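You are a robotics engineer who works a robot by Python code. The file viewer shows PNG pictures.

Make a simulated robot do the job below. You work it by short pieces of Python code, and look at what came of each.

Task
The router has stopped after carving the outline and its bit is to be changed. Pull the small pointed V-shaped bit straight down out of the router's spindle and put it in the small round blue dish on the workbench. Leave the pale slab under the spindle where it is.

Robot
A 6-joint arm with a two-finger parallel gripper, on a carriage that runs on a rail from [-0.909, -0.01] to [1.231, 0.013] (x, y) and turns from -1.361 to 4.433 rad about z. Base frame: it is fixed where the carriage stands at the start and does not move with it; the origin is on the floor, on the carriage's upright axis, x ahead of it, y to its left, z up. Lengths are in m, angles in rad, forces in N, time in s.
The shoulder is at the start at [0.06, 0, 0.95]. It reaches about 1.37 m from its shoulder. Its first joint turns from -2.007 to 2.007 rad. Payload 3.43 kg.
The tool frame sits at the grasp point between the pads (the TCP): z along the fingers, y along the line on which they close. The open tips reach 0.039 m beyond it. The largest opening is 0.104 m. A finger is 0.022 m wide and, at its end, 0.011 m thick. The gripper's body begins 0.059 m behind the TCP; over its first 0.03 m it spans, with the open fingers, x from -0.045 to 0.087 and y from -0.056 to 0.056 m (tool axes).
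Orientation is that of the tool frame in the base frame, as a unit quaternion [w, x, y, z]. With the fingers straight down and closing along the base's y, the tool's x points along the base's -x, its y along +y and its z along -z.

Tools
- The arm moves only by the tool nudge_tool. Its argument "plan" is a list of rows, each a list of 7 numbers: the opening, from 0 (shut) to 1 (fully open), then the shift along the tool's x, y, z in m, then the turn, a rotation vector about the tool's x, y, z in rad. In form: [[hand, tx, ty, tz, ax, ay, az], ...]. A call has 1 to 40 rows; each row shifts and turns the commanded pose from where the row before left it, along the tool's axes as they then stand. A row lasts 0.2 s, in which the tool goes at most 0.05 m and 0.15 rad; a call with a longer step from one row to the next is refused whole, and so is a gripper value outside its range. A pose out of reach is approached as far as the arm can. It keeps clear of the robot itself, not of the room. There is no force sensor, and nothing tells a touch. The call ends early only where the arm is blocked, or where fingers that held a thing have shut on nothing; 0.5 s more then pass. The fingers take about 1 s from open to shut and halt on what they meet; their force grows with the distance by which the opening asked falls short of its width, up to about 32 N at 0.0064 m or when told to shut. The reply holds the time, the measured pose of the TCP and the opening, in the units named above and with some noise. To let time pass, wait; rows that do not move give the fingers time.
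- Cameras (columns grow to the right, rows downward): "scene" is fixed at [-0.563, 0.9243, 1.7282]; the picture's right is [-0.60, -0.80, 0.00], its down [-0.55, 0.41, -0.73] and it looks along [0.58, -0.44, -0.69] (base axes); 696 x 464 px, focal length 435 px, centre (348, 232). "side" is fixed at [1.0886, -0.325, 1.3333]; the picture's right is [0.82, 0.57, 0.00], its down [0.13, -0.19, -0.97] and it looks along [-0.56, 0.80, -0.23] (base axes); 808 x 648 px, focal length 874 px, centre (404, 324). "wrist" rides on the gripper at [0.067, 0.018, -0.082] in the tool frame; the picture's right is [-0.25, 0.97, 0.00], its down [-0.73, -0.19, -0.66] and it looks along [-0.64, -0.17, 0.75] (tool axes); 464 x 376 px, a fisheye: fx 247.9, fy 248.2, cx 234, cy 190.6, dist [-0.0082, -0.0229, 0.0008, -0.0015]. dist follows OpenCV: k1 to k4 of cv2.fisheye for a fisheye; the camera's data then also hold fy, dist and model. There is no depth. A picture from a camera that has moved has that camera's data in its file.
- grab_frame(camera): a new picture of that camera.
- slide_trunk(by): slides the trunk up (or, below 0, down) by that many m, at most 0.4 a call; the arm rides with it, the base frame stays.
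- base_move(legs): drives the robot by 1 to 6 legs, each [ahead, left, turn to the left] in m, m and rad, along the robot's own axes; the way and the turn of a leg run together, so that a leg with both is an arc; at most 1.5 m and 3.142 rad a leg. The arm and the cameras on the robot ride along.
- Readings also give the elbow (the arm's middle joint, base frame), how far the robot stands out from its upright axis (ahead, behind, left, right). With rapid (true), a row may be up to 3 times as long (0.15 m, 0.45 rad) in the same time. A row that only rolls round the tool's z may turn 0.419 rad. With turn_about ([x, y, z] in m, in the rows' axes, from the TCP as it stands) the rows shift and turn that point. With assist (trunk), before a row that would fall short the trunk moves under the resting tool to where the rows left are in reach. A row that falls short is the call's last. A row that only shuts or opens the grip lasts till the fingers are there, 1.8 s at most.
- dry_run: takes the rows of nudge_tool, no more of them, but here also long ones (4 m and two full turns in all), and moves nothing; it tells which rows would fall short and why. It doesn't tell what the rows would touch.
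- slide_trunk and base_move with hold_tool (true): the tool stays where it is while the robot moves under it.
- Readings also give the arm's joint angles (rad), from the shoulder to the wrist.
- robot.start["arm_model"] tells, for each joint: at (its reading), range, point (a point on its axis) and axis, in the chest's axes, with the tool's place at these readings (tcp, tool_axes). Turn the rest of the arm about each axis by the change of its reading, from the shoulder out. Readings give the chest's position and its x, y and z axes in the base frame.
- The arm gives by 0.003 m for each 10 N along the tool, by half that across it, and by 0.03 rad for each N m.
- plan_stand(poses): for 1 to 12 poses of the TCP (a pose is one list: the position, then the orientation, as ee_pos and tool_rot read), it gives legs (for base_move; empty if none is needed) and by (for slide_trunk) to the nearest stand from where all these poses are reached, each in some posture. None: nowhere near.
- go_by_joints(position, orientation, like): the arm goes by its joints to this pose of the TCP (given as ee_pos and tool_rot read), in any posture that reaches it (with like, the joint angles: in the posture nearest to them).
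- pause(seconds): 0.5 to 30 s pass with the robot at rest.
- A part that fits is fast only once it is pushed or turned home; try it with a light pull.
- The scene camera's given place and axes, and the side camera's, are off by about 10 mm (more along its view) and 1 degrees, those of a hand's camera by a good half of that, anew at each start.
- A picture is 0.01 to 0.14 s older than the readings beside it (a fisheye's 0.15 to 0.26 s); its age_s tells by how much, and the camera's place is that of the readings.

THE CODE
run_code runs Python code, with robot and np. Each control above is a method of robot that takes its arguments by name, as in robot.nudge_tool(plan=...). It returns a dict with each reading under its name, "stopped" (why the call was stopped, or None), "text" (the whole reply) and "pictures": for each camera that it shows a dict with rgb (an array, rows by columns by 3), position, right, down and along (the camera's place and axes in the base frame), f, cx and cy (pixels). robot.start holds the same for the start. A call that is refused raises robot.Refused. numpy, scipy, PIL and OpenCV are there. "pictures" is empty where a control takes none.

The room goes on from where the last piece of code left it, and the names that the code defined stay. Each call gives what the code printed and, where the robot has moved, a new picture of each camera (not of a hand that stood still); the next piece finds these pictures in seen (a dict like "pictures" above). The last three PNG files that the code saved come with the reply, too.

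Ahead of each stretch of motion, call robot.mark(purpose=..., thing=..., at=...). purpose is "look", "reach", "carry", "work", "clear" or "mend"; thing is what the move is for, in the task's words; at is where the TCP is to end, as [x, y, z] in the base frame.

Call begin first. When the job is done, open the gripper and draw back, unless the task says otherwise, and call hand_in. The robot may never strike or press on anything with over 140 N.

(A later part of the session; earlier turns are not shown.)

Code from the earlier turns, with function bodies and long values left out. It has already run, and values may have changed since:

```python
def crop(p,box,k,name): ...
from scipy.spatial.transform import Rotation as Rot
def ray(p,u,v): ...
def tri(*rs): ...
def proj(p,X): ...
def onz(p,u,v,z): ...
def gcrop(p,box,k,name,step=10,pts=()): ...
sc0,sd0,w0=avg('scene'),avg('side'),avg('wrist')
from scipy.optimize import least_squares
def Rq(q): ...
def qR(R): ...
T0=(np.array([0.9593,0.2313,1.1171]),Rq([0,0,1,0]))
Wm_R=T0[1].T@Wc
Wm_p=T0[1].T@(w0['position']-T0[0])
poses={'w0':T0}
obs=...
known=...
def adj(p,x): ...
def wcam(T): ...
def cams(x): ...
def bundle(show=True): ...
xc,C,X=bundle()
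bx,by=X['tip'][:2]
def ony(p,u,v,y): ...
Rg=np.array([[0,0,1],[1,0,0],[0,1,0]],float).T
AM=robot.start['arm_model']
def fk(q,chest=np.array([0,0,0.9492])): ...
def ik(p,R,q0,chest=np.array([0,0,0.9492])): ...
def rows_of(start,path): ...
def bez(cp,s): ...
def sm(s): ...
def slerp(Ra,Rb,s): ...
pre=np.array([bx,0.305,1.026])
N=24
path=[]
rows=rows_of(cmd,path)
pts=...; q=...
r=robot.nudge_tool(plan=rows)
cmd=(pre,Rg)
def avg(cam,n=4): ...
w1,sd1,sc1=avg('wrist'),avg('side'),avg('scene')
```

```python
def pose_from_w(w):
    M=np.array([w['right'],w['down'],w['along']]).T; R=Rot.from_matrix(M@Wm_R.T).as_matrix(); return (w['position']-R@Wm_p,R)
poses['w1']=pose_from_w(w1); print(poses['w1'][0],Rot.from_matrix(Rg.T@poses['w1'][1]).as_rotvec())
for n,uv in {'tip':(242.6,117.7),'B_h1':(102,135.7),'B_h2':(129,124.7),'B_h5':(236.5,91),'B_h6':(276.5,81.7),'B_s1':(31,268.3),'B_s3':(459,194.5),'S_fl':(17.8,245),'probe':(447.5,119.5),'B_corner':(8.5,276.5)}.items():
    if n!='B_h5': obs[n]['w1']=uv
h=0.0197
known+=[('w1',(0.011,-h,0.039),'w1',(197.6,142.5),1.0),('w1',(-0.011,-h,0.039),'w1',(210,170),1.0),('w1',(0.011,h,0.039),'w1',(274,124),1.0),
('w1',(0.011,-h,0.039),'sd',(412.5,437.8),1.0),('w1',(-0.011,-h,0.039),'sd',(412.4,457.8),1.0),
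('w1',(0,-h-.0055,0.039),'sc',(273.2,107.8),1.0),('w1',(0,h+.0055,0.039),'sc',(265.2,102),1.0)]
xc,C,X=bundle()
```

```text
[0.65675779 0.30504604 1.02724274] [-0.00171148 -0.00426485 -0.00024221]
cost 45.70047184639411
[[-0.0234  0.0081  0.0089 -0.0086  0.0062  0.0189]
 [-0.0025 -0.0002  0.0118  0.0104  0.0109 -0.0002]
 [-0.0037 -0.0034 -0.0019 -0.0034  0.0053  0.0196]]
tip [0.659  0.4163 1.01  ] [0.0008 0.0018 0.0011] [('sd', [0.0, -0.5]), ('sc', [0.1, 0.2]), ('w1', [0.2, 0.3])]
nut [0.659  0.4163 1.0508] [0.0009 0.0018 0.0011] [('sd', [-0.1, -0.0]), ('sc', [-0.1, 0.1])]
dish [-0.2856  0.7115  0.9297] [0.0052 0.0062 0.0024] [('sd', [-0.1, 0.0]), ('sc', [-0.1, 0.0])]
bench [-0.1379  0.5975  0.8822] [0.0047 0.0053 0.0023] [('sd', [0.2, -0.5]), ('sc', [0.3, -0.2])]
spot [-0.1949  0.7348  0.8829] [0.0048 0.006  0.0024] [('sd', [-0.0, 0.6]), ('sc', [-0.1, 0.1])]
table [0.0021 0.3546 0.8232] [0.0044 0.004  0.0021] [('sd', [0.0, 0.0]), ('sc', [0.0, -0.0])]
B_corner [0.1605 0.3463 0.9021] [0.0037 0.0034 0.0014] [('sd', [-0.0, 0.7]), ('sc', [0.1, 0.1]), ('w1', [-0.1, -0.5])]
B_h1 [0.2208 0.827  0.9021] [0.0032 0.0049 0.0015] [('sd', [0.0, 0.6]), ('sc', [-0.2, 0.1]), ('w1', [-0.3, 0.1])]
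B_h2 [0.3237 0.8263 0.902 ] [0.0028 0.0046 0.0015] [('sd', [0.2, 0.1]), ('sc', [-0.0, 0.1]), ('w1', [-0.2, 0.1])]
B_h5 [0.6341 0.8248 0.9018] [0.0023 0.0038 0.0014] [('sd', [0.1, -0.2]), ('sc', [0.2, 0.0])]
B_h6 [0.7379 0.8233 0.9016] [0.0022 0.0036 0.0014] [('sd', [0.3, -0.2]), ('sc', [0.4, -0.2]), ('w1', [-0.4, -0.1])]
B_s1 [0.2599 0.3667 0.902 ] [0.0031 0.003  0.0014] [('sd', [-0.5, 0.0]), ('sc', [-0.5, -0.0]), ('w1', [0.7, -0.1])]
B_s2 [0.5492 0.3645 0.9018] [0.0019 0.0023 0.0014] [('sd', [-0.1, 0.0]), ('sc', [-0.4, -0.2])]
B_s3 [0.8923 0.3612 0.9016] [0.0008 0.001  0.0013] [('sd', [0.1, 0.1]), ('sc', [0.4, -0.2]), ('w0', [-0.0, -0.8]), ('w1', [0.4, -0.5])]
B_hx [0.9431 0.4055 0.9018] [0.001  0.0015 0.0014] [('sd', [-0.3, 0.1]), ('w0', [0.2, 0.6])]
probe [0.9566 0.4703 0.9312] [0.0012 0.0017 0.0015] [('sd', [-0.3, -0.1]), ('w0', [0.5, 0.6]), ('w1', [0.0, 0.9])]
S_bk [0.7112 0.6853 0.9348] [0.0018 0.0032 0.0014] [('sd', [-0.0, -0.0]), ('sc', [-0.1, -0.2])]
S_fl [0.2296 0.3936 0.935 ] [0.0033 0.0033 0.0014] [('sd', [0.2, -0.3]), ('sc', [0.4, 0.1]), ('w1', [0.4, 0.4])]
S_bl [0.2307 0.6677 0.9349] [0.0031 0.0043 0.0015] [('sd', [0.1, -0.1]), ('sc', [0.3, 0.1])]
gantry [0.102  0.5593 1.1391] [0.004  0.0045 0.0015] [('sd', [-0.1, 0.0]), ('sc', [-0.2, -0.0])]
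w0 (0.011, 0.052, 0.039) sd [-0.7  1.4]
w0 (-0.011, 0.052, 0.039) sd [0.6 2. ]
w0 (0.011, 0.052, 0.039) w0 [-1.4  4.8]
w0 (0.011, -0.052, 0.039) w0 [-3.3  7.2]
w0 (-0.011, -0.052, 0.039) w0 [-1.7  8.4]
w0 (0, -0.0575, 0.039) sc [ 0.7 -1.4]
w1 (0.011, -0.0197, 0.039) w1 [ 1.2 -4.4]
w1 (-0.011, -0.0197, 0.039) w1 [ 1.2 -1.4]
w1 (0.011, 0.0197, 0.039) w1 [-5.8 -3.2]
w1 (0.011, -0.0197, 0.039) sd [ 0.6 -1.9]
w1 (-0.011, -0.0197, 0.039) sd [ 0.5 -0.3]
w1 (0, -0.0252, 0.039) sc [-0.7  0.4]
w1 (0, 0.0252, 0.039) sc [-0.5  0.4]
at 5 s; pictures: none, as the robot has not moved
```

```python
known=known[:6]
def fk_known(h,d,w=0.011): return [('w1',(w,-h,d),'w1',(197.6,142.5),1.0),('w1',(-w,-h,d),'w1',(210,170),1.0),('w1',(w,h,d),'w1',(274,124),1.0),
('w1',(w,-h,d),'sd',(412.5,437.8),1.0),('w1',(-w,-h,d),'sd',(412.4,457.8),1.0),
('w1',(0,-h-.0055,d),'sc',(273.2,107.8),1.0),('w1',(0,h+.0055,d),'sc',(265.2,102),1.0)]
k0=list(known)
xc,C,X=bundle()
T=poses['w1']
for a,b in(((197.6,142.5),(412.5,437.8)),((210,170),(412.4,457.8))):
    p,e=tri(ray(C['w1'],*a),ray(C['sd'],*b)); print('pad corner in tool',(T[1].T@(p-T[0])).round(4),e)
for a,b in(((68.5,302.7),(327.5,447.4)),((433.3,258.5),(413.6,471.8))):
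    p,e=tri(ray(C['w1'],*a),ray(C['sd'],*b)); print('screw in tool',(T[1].T@(p-T[0])).round(4),e)
def ontool(c,T,u,v,ax,val):
    o,d=ray(c,u,v); o=T[1].T@(o-T[0]); d=T[1].T@d; return (o+d*(val-o[ax])/d[ax]).round(4)
for uv in((197.6,142.5),(274,124),(174,251),(304,229)): print(ontool(C['w1'],T,*uv,0,0.011))
for uv in((152,145.7),(326.3,104.5),(112,235),(383,182)): print(ontool(C['w0'],T0,*uv,0,0.011))
gcrop(w1,(160,50,320,190),8,'a.png')
```

```text
cost 10.386449050163023
[[-0.0038  0.0067  0.0055 -0.0089 -0.001   0.0114]
 [-0.0009 -0.0009  0.0022  0.0084  0.0026 -0.0053]
 [-0.0033  0.0012 -0.0054 -0.0041 -0.0013  0.009 ]]
tip [0.657  0.4111 1.0091] [0.0009 0.0021 0.0012] [('sd', [0.0, -0.4]), ('sc', [0.2, 0.2]), ('w1', [0.1, 0.2])]
nut [0.657  0.4111 1.0503] [0.001  0.0021 0.0013] [('sd', [0.0, -0.0]), ('sc', [-0.0, 0.1])]
dish [-0.294   0.6974  0.9256] [0.0056 0.0055 0.0023] [('sd', [-0.2, 0.0]), ('sc', [-0.3, 0.0])]
bench [-0.1441  0.5841  0.8784] [0.005  0.0047 0.0022] [('sd', [0.1, -0.4]), ('sc', [0.2, -0.2])]
spot [-0.203   0.7219  0.8789] [0.0051 0.0053 0.0023] [('sd', [-0.1, 0.6]), ('sc', [-0.1, 0.1])]
table [-0.0009  0.3414  0.8197] [0.0047 0.0037 0.0021] [('sd', [-0.1, -0.0]), ('sc', [-0.1, 0.0])]
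B_corner [0.1584 0.3345 0.8999] [0.0039 0.0032 0.0014] [('sd', [0.1, 0.5]), ('sc', [0.1, -0.1]), ('w1', [-0.7, -0.5])]
B_h1 [0.2134 0.8191 0.9   ] [0.0034 0.0045 0.0015] [('sd', [-0.0, 0.3]), ('sc', [-0.1, 0.0]), ('w1', [-0.1, -0.1])]
B_h2 [0.3167 0.8196 0.8999] [0.0029 0.0042 0.0015] [('sd', [0.1, -0.1]), ('sc', [0.1, 0.0]), ('w1', [0.0, 0.0])]
B_h5 [0.6287 0.8219 0.9   ] [0.0022 0.0036 0.0014] [('sd', [0.0, 0.0]), ('sc', [0.0, 0.1])]
B_h6 [0.7327 0.8223 0.8999] [0.0019 0.0033 0.0014] [('sd', [0.1, -0.1]), ('sc', [0.1, -0.0]), ('w1', [-0.1, 0.2])]
B_s1 [0.2579 0.3562 0.8999] [0.0034 0.0029 0.0014] [('sd', [-0.3, -0.1]), ('sc', [-0.5, -0.1]), ('w1', [0.2, -0.0])]
B_s2 [0.5476 0.3576 0.9   ] [0.0021 0.0024 0.0014] [('sd', [-0.1, 0.0]), ('sc', [-0.3, -0.1])]
B_s3 [0.8925 0.3596 0.8998] [0.0008 0.001  0.0013] [('sd', [0.3, -0.0]), ('sc', [0.1, 0.0]), ('w0', [-0.3, -0.7]), ('w1', [0.1, -0.3])]
B_hx [0.9434 0.4051 0.9   ] [0.0009 0.0014 0.0014] [('sd', [-0.1, 0.1]), ('w0', [0.1, 0.1])]
probe [0.9565 0.4701 0.9302] [0.001  0.0015 0.0015] [('sd', [0.1, -0.3]), ('w0', [0.2, -0.0]), ('w1', [0.1, 1.0])]
S_bk [0.7072 0.6829 0.9331] [0.0017 0.0031 0.0014] [('sd', [-0.1, 0.2]), ('sc', [-0.3, 0.0])]
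S_fl [0.2272 0.3829 0.9329] [0.0036 0.0031 0.0014] [('sd', [0.3, -0.3]), ('sc', [0.5, 0.1]), ('w1', [0.0, 0.4])]
S_bl [0.2252 0.6587 0.9328] [0.0034 0.004  0.0015] [('sd', [0.2, -0.3]), ('sc', [0.4, 0.0])]
gantry [0.0972 0.5477 1.1377] [0.0043 0.0041 0.0016] [('sd', [0.1, -0.0]), ('sc', [0.1, 0.0])]
w0 (0.011, 0.052, 0.039) sd [-1.   0.3]
w0 (-0.011, 0.052, 0.039) sd [-0.2  1. ]
w0 (0.011, 0.052, 0.039) w0 [-2.4 -0.4]
w0 (0.011, -0.052, 0.039) w0 [ 0.2 -0.5]
w0 (-0.011, -0.052, 0.039) w0 [1.  0.6]
w0 (0, -0.0575, 0.039) sc [ 0.2 -1.1]
pad corner in tool [ 0.0075 -0.0225  0.0338] [0.0004, 0.0004]
pad corner in tool [-0.0123 -0.0215  0.0325] [0.0002, 0.0002]
screw in tool [ 0.0255 -0.0437 -0.0689] [0.0008, 0.0008]
screw in tool [ 0.0232  0.048  -0.0679] [0.0008, 0.0008]
[ 0.011  -0.0203  0.0261]
[0.011  0.0209 0.0265]
[ 0.011  -0.0209 -0.0423]
[ 0.011   0.0209 -0.0422]
[ 0.011  -0.0519  0.0384]
[0.011  0.0531 0.0379]
[ 0.011  -0.0525 -0.0305]
[ 0.011   0.0528 -0.0301]
at 5 s; pictures: a.png
```

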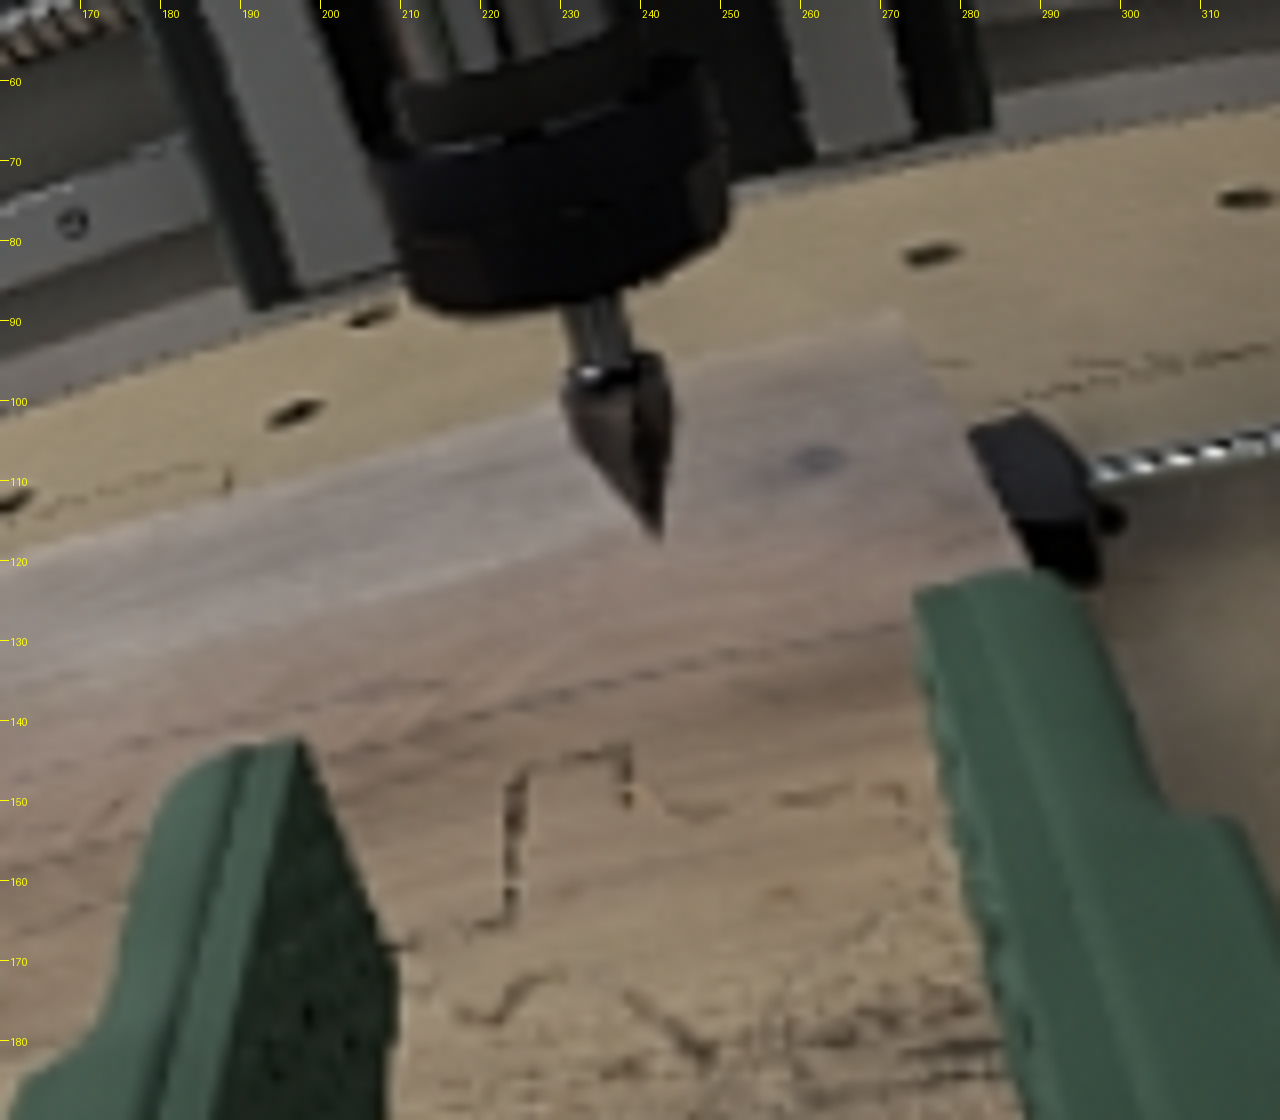

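```python
rs=[robot.grab_frame(camera='wrist') for _ in range(6)]
for a in rs: print(a['ee_pos'],a['tool_rot'],a['gripper_width'],a['pictures']['wrist']['position'],a['pictures']['wrist']['along'])
Rm=Rot.from_matrix([Rq(a['tool_rot']) for a in rs]).mean().as_matrix(); pm=np.mean([a['ee_pos'] for a in rs],0)
Wm_p=Rm.T@(np.mean([a['pictures']['wrist']['position'] for a in rs],0)-pm)
Wm_R=Rm.T@np.mean([np.array([a['pictures']['wrist'][k] for k in('right','down','along')]).T for a in rs],0)
print(Wm_p,Wm_R.T)
poses['w0']=pose_from_w(w0); poses['w1']=pose_from_w(w1); print(poses['w0'][0],qR(poses['w0'][1]))
import io,contextlib
for d in(0.024,0.026,0.028,0.030,0.032):
  for h in (0.0197,0.0207):
    known=k0+fk_known(h,d,0.0105)
    f=io.StringIO()
    with contextlib.redirect_stdout(f): xc,C,X=bundle()
    print(d,h,f.getvalue().split('\n')[0],X['tip'].round(4),X['dish'].round(4),X['bench'][2].round(4))
```

```text
Traceback (most recent call last):
  File "code11", line 3, in <module>
    for a in rs: print(a['ee_pos'],a['tool_rot'],a['gripper_width'],a['pictures']['wrist']['position'],a['pictures']['wrist']['along'])
                       ~^^^^^^^^^^
KeyError: 'ee_pos'
at 5 s; pictures: none, as the robot has not moved
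```

```python
for a in rs: print(a['pictures']['wrist']['position'],a['pictures']['wrist']['along'])
print(r['pictures'].keys())
Rm=Rq(r['tool_rot']); pm=np.array(r['ee_pos'])
Wm_p=Rm.T@(np.mean([a['pictures']['wrist']['position'] for a in rs],0)-pm)
Wm_R=Rm.T@np.mean([np.array([a['pictures']['wrist'][k] for k in('right','down','along')]).T for a in rs],0)
print(Wm_p,Wm_R.T)
poses['w0']=pose_from_w(w0); poses['w1']=pose_from_w(w1); print(poses['w0'][0],qR(poses['w0'][1]))
import io,contextlib
for d in(0.024,0.026,0.028,0.030,0.032):
  for h in (0.0197,0.0207):
    known=k0+fk_known(h,d,0.0105)
    f=io.StringIO()
    with contextlib.redirect_stdout(f): xc,C,X=bundle()
    print(d,h,f.getvalue().split('\n')[0],X['tip'].round(4),X['dish'].round(4),X['bench'][2].round(4))
```

```text
[0.6742 0.2224 1.094 ] [-0.165   0.7516 -0.6386]
[0.6742 0.2224 1.094 ] [-0.165   0.7516 -0.6386]
[0.6742 0.2224 1.094 ] [-0.165   0.7516 -0.6386]
[0.6742 0.2224 1.094 ] [-0.165   0.7516 -0.6386]
[0.6742 0.2224 1.094 ] [-0.165   0.7516 -0.6386]
[0.6742 0.2224 1.094 ] [-0.165   0.7516 -0.6386]
dict_keys([])
[ 0.06756906  0.0176     -0.08287094] [[-0.25330957  0.9674     -0.00188678]
 [-0.72933218 -0.1922     -0.65658794]
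 [-0.6355885  -0.165       0.75414838]]
[0.96044289 0.23114201 1.11714144] [-0.00013242778527383916, 0.00011939511395472363, 0.9999996177511038, -0.0008559820879018993]
0.024 0.0197 cost 22.85949519349405 [0.6565 0.4082 1.0082] [-0.3015  0.6932  0.9217] 0.8745
0.024 0.0207 cost 21.236368477074528 [0.656  0.4075 1.0085] [-0.3036  0.6917  0.9221] 0.8749
0.026 0.0197 cost 18.319276275697746 [0.6568 0.4091 1.0083] [-0.3     0.6949  0.9226] 0.8754
0.026 0.0207 cost 16.0679898691772 [0.6563 0.4087 1.0086] [-0.3021  0.6946  0.9228] 0.8755
0.028 0.0197 cost 15.968284648799607 [0.657  0.41   1.0085] [-0.2983  0.6962  0.9235] 0.8762
0.028 0.0207 cost 13.18335365303987 [0.6566 0.4097 1.0087] [-0.3004  0.6966  0.9236] 0.8763
0.03 0.0197 cost 16.534368236899017 [0.6573 0.411  1.0086] [-0.2964  0.6979  0.9244] 0.8771
0.03 0.0207 cost 13.28076371050069 [0.6568 0.4108 1.0087] [-0.2986  0.6985  0.9244] 0.877
0.032 0.0197 cost 19.81675726285171 [0.6576 0.4122 1.0087] [-0.2947  0.7004  0.9254] 0.878
0.032 0.0207 cost 16.05491439698155 [0.6571 0.412  1.0088] [-0.2969  0.701   0.9253] 0.8779
at 5 s; pictures: none, as the robot has not moved
```

```python
known=k0+fk_known(0.0207,0.029,0.0105); xc,C,X=bundle(False)
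g=np.array([0.657,0.399,1.0255]); N=8
path=[(cmd[0]+(g-cmd[0])*sm(i/N),Rg,0.38-0.15*min(1,i/4)) for i in range(1,N+1)]
robot.mark(purpose='reach',thing='V-shaped bit',at=g.tolist())
r=robot.nudge_tool(plan=rows_of(cmd,path)); print(r['text']); cmd=(g,Rg)
w2,sd2,sc2=avg('wrist'),avg('side'),avg('scene')
gcrop(w2,(150,60,350,280),6,'a.png')
gcrop(sd2,(420,385,520,485),12,'b.png',5)
gcrop(sc2,(220,70,300,140),14,'c.png',5)
```

```text
rows 8 max step 0.0173 0.0
clock: 7.2
ee_pos: [0.6573, 0.3996, 1.0264]
tool_rot: [-0.499, 0.501, 0.5, 0.5]
gripper_width: 0.0236
joint angles: [-0.298, 0.672, 0.0, 2.218, 1.861, 1.494, 0.239]
elbow: [0.5074, 0.1372, 1.4574]
joints allow a turn about the tool's z of: [2.618, -3.142]
trunk travel left (down, up): [-0.565, 0.425]
robot x, y, heading: [0.0036, 0.001, -0.004]
stands out: [1.463, 1.14, 0.423, 0.247]
chest position: [-0.0001, -0.0001, 0.9492]
chest axes: [[1.0, 0.0, 0.0], [0.0, 1.0, 0.0001], [0.0, -0.0001, 1.0]]
at 7 s; pictures: scene, wrist, side, a.png, b.png, c.png
```

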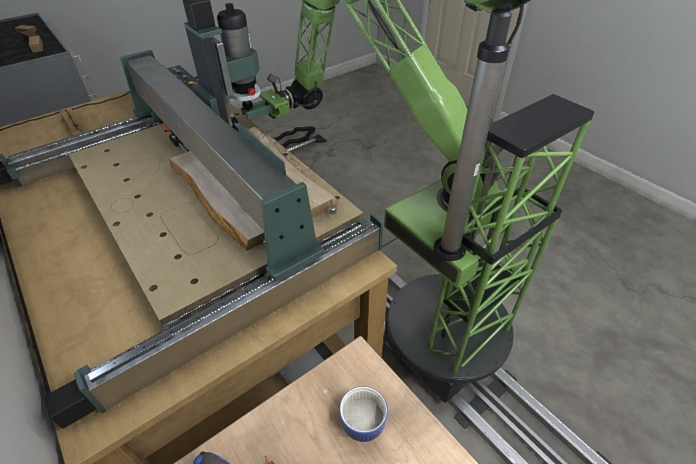

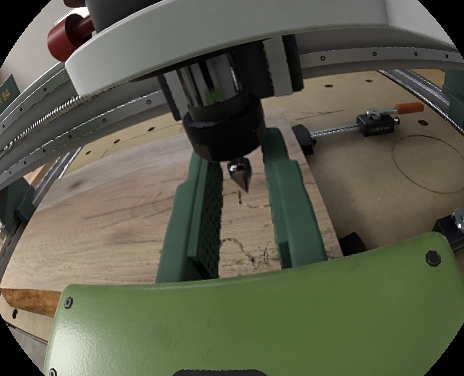

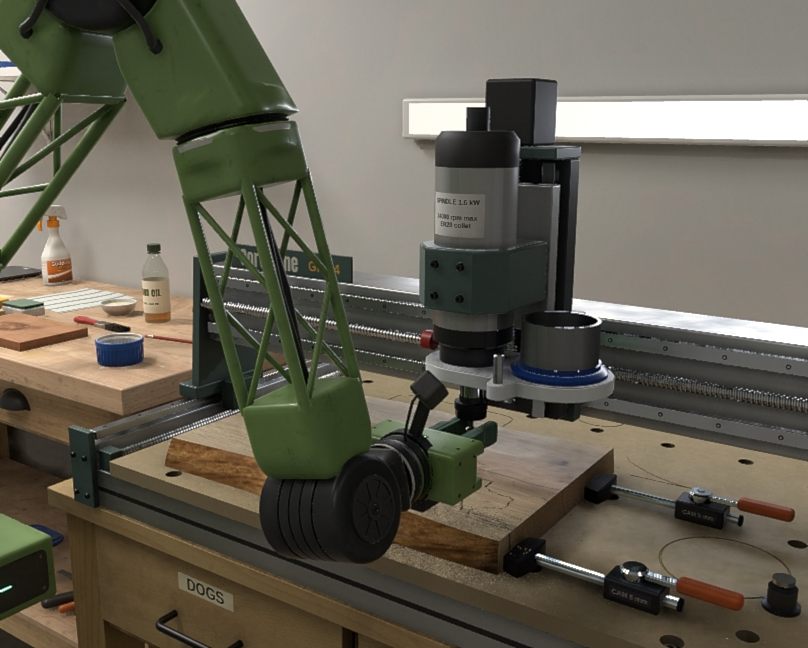

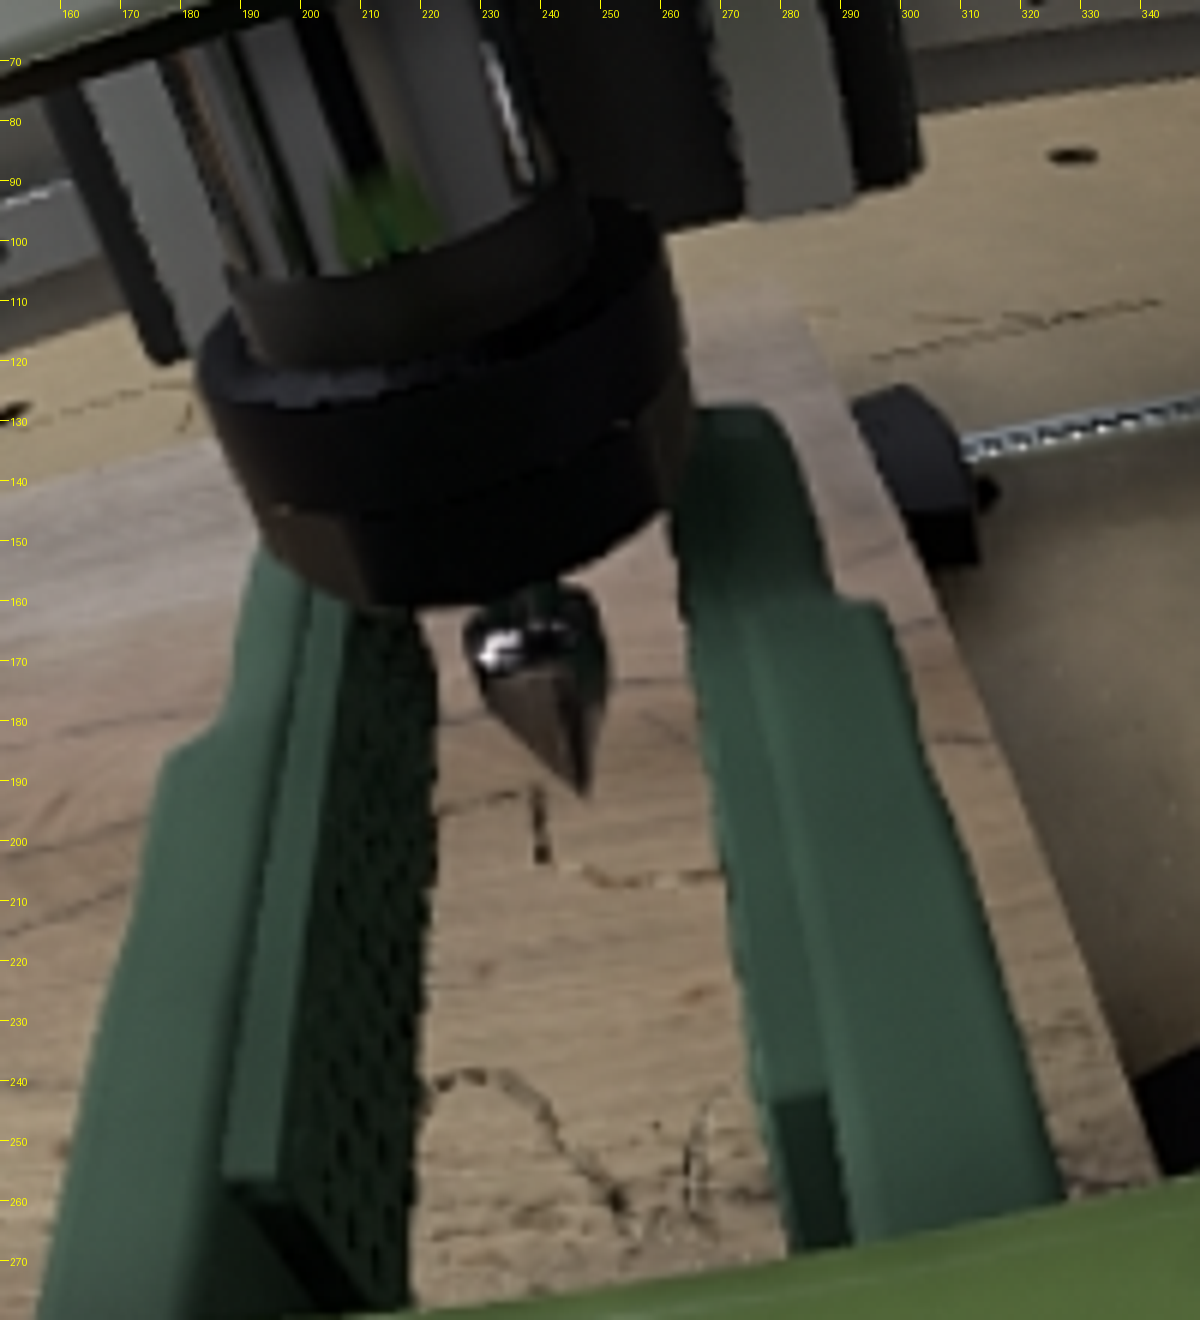

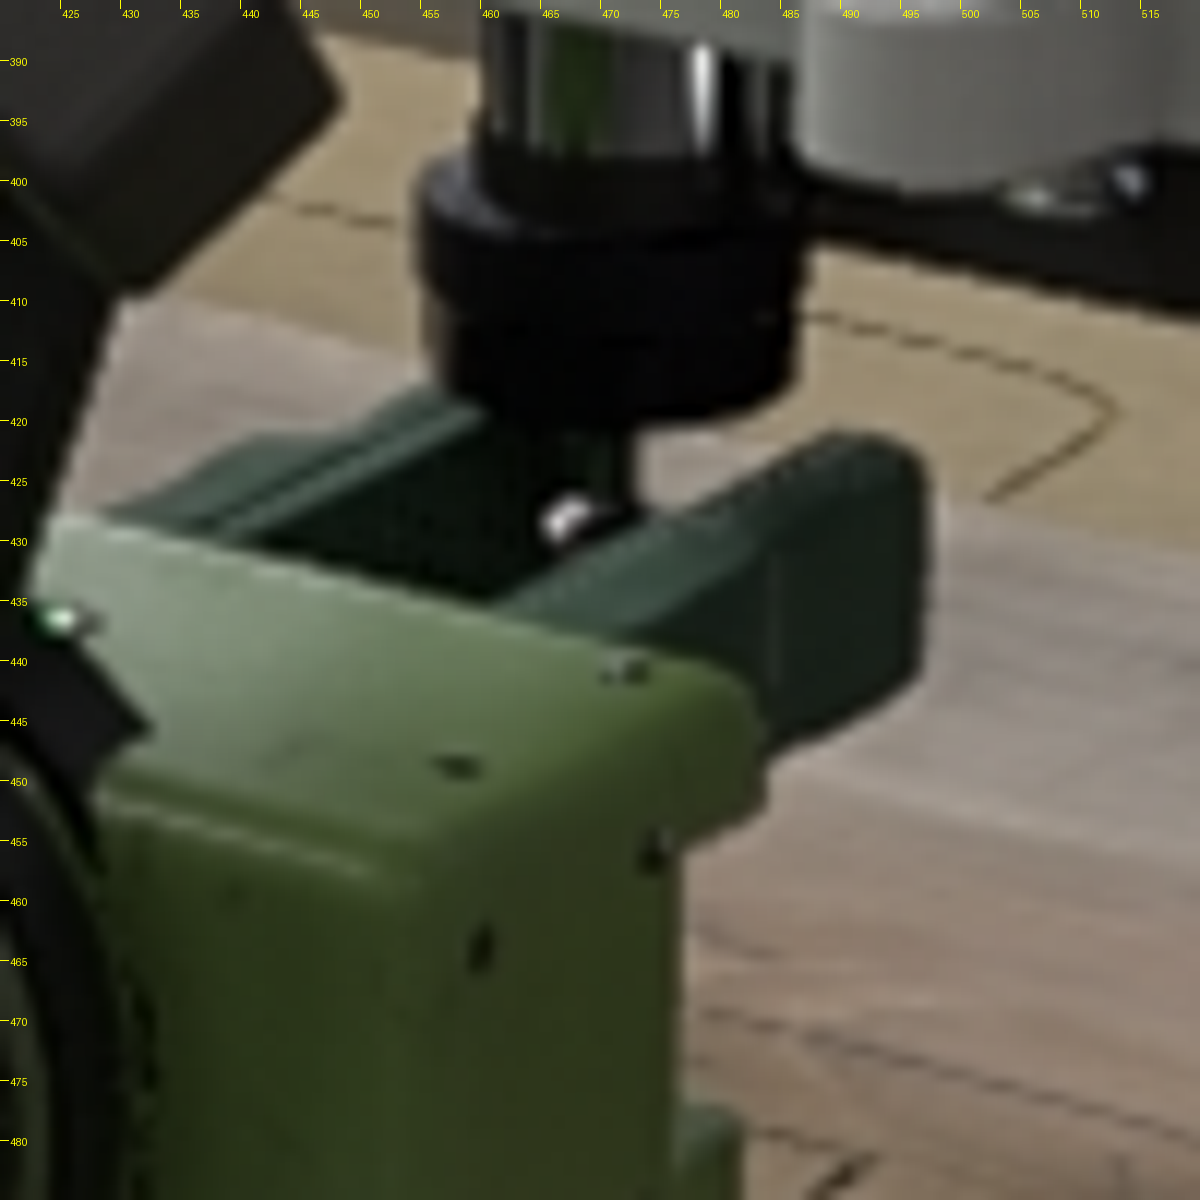

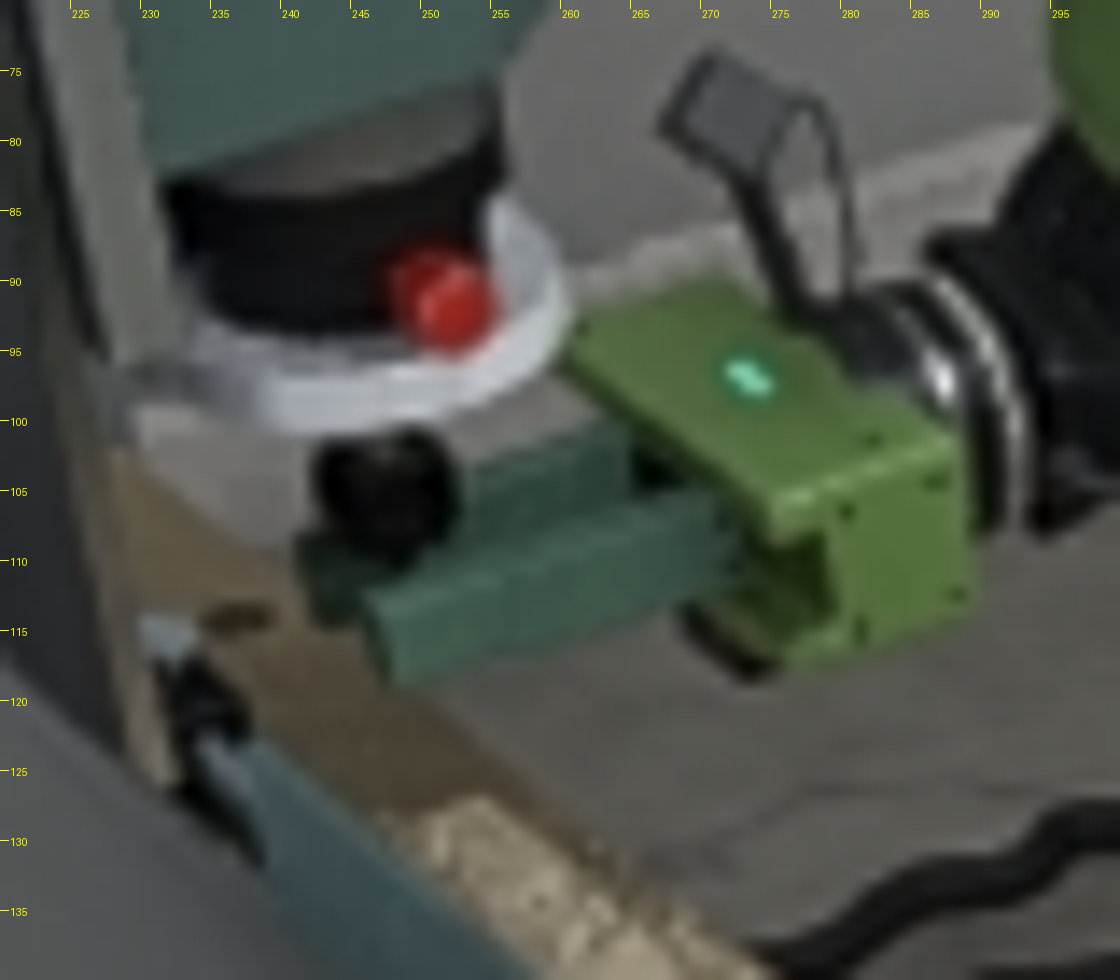

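```python
poses['w2']=pose_from_w(w2); obs['tip']['w2']=(247.8,193.6); obs['B_s1']['w2']=(15,314)
xc,C,X=bundle(False); T=poses['w2']
print(T[0],X['tip'],'tip in tool',T[1].T@(X['tip']-T[0]),[(v,(proj(C[v],X['tip'])-uv).round(1)) for v,uv in obs['tip'].items()])
print('pad rear corners',ontool(C['w2'],T,195.7,256.5,0,0.0105),ontool(C['w2'],T,278.8,243.3,0,0.0105))
print('before',ontool(C['w1'],poses['w1'],174,251,0,0.0105),ontool(C['w1'],poses['w1'],304,229,0,0.0105))
print('low tip corner',ontool(C['w2'],T,222.8,172,0,-0.0105),ontool(C['w1'],poses['w1'],210,170,0,-0.0105))
print('head',ontool(C['w2'],T,238.6,164,0,0.002))
print(X['dish'],X['bench'])
```

```text
[0.65860474 0.39969493 1.02494045] [0.65792291 0.40887101 1.00891684] tip in tool [-0.01600241 -0.00067097  0.0092138 ] [('sd', array([ 0.1, -0.1])), ('sc', array([ 0.4, -0.1])), ('w1', array([1.4, 0.3])), ('w2', array([-0.7, -0.1]))]
pad rear corners [ 0.0105 -0.0136 -0.0449] [ 0.0105  0.0126 -0.045 ]
before [ 0.0105 -0.0218 -0.0416] [ 0.0105  0.0209 -0.0415]
low tip corner [-0.0105 -0.0129  0.0252] [-0.0105 -0.021   0.0301]
head [ 0.002  -0.0007  0.0115]
[-0.29705236  0.69698189  0.92362705] [-0.14655335  0.58333925  0.87643488]
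at 7 s; pictures: none, as the robot has not moved
```

```python
robot.mark(purpose='reach',thing='V-shaped bit',at=g.tolist())
r=robot.nudge_tool(plan=[[0,0,0,0,0,0,0]]); print(r['text'])
w3,sd3=avg('wrist',2),avg('side',2)
gcrop(w3,(150,60,350,280),5,'a.png')
gcrop(sd3,(420,385,520,485),10,'b.png',5)
```

```text
clock: 7.9
ee_pos: [0.6571, 0.4001, 1.0264]
tool_rot: [-0.5, 0.5, 0.501, 0.499]
gripper_width: 0.0114
joint angles: [-0.298, 0.672, 0.0, 2.218, 1.861, 1.494, 0.241]
elbow: [0.5063, 0.139, 1.462]
joints allow a turn about the tool's z of: [2.618, -3.142]
trunk travel left (down, up): [-0.565, 0.425]
robot x, y, heading: [0.0036, 0.001, -0.004]
stands out: [1.463, 1.14, 0.421, 0.247]
chest position: [-0.0001, -0.0001, 0.9492]
chest axes: [[1.0, 0.0001, 0.0], [-0.0001, 1.0, 0.0], [0.0, 0.0, 1.0]]
at 8 s; pictures: scene, wrist, side, a.png, b.png
```

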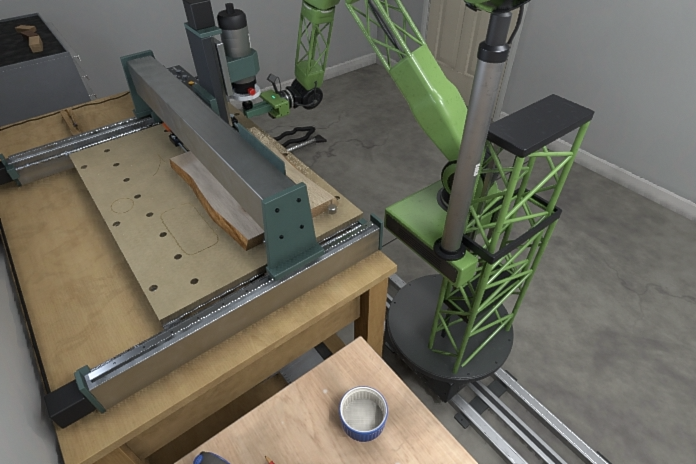

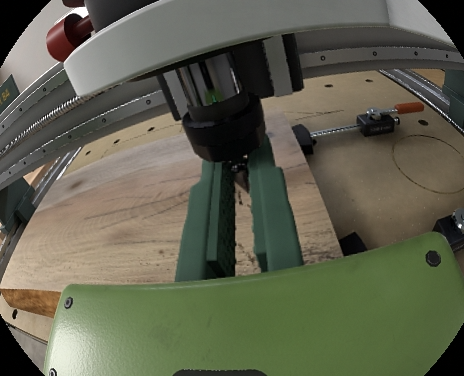

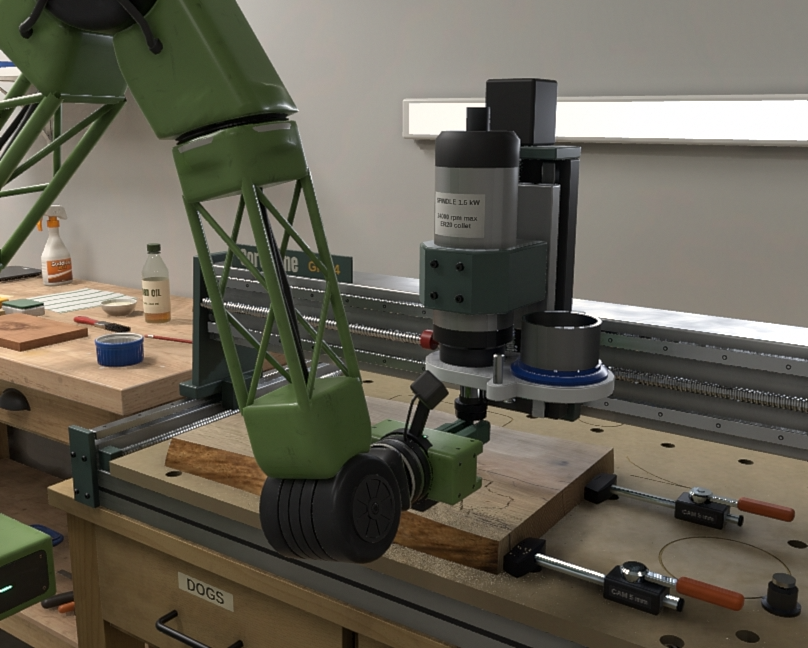

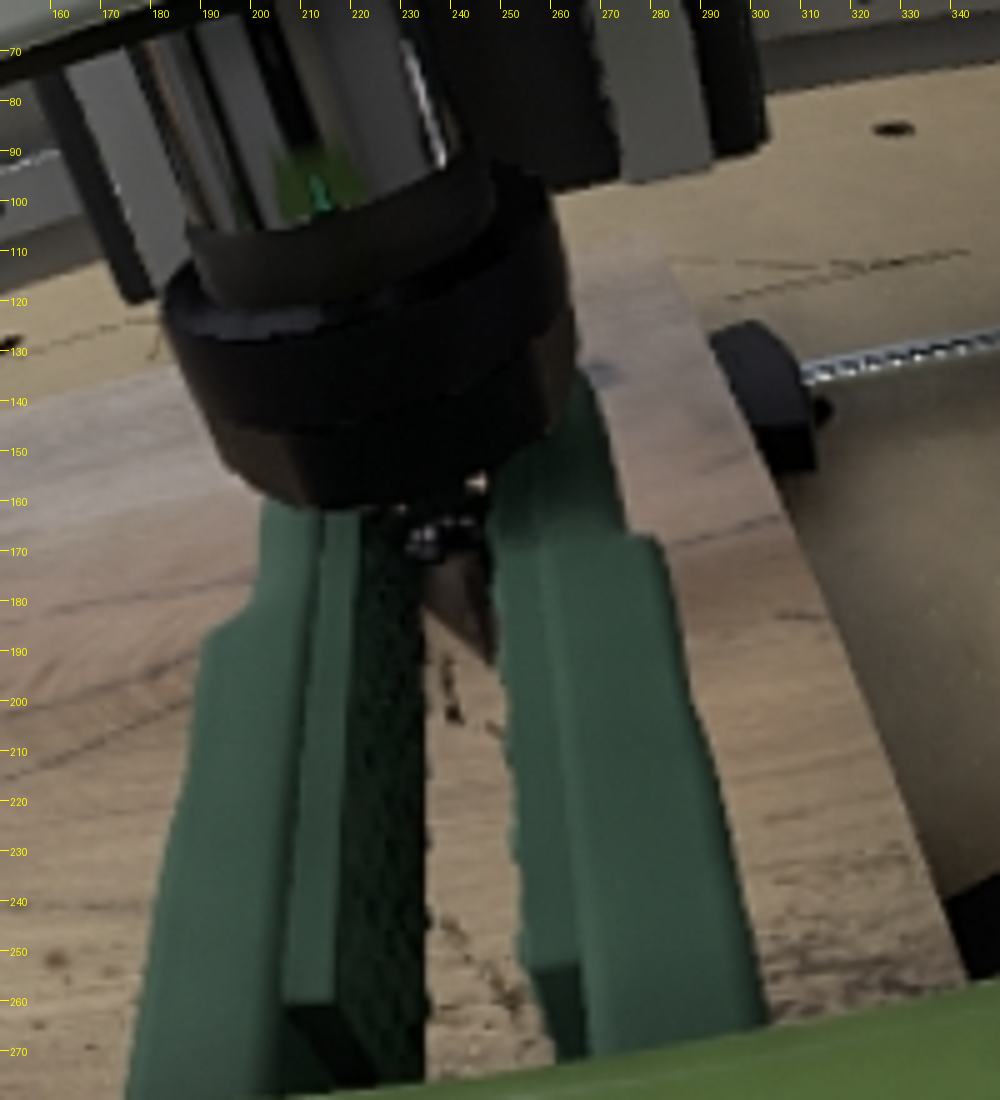

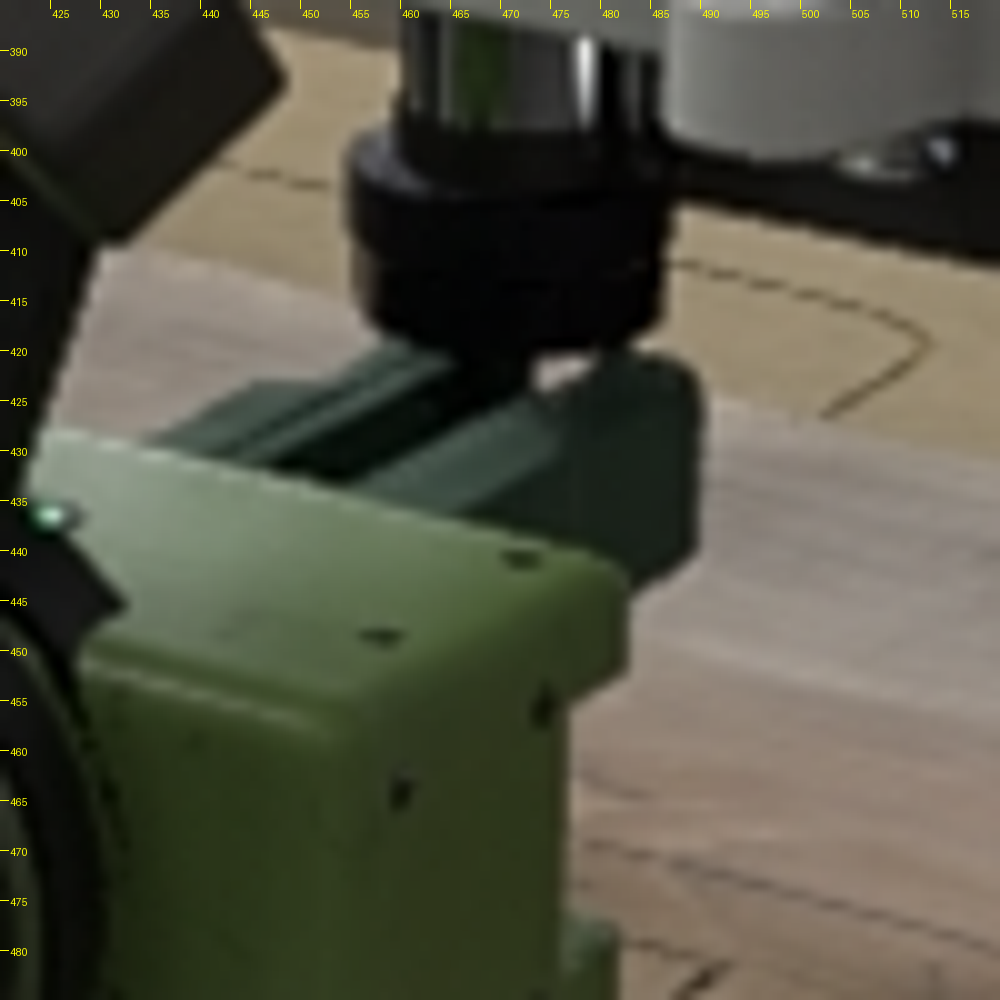

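```python
dn=g+np.array([0,0,-0.04]); N=12
path=[(cmd[0]+(dn-cmd[0])*sm(i/N),Rg,0) for i in range(1,N+1)]
robot.mark(purpose='work',thing='V-shaped bit',at=dn.tolist())
r=robot.nudge_tool(plan=rows_of(cmd,path)); print(r['text']); cmd=(dn,Rg)
w4,sd4,sc4=avg('wrist',3),avg('side',3),avg('scene',3)
gcrop(w4,(130,0,350,280),4,'a.png')
gcrop(sd4,(420,385,520,495),10,'b.png',5)
gcrop(sc4,(220,80,300,150),12,'c.png',5)
```

```text
rows 12 max step 0.005 0.0
clock: 10.6
ee_pos: [0.6576, 0.3991, 0.987]
tool_rot: [-0.499, 0.501, 0.5, 0.5]
gripper_width: 0.0114
joint angles: [-0.3, 0.733, 0.0, 2.229, 1.866, 1.515, 0.173]
elbow: [0.5359, 0.1475, 1.4311]
joints allow a turn about the tool's z of: [2.793, -3.142]
trunk travel left (down, up): [-0.565, 0.425]
robot x, y, heading: [0.0036, 0.001, -0.004]
stands out: [1.463, 1.14, 0.421, 0.247]
chest position: [-0.0, -0.0001, 0.9492]
chest axes: [[1.0, 0.0, -0.0001], [0.0, 1.0, 0.0], [0.0001, 0.0, 1.0]]
at 11 s; pictures: scene, wrist, side, a.png, b.png, c.png
```

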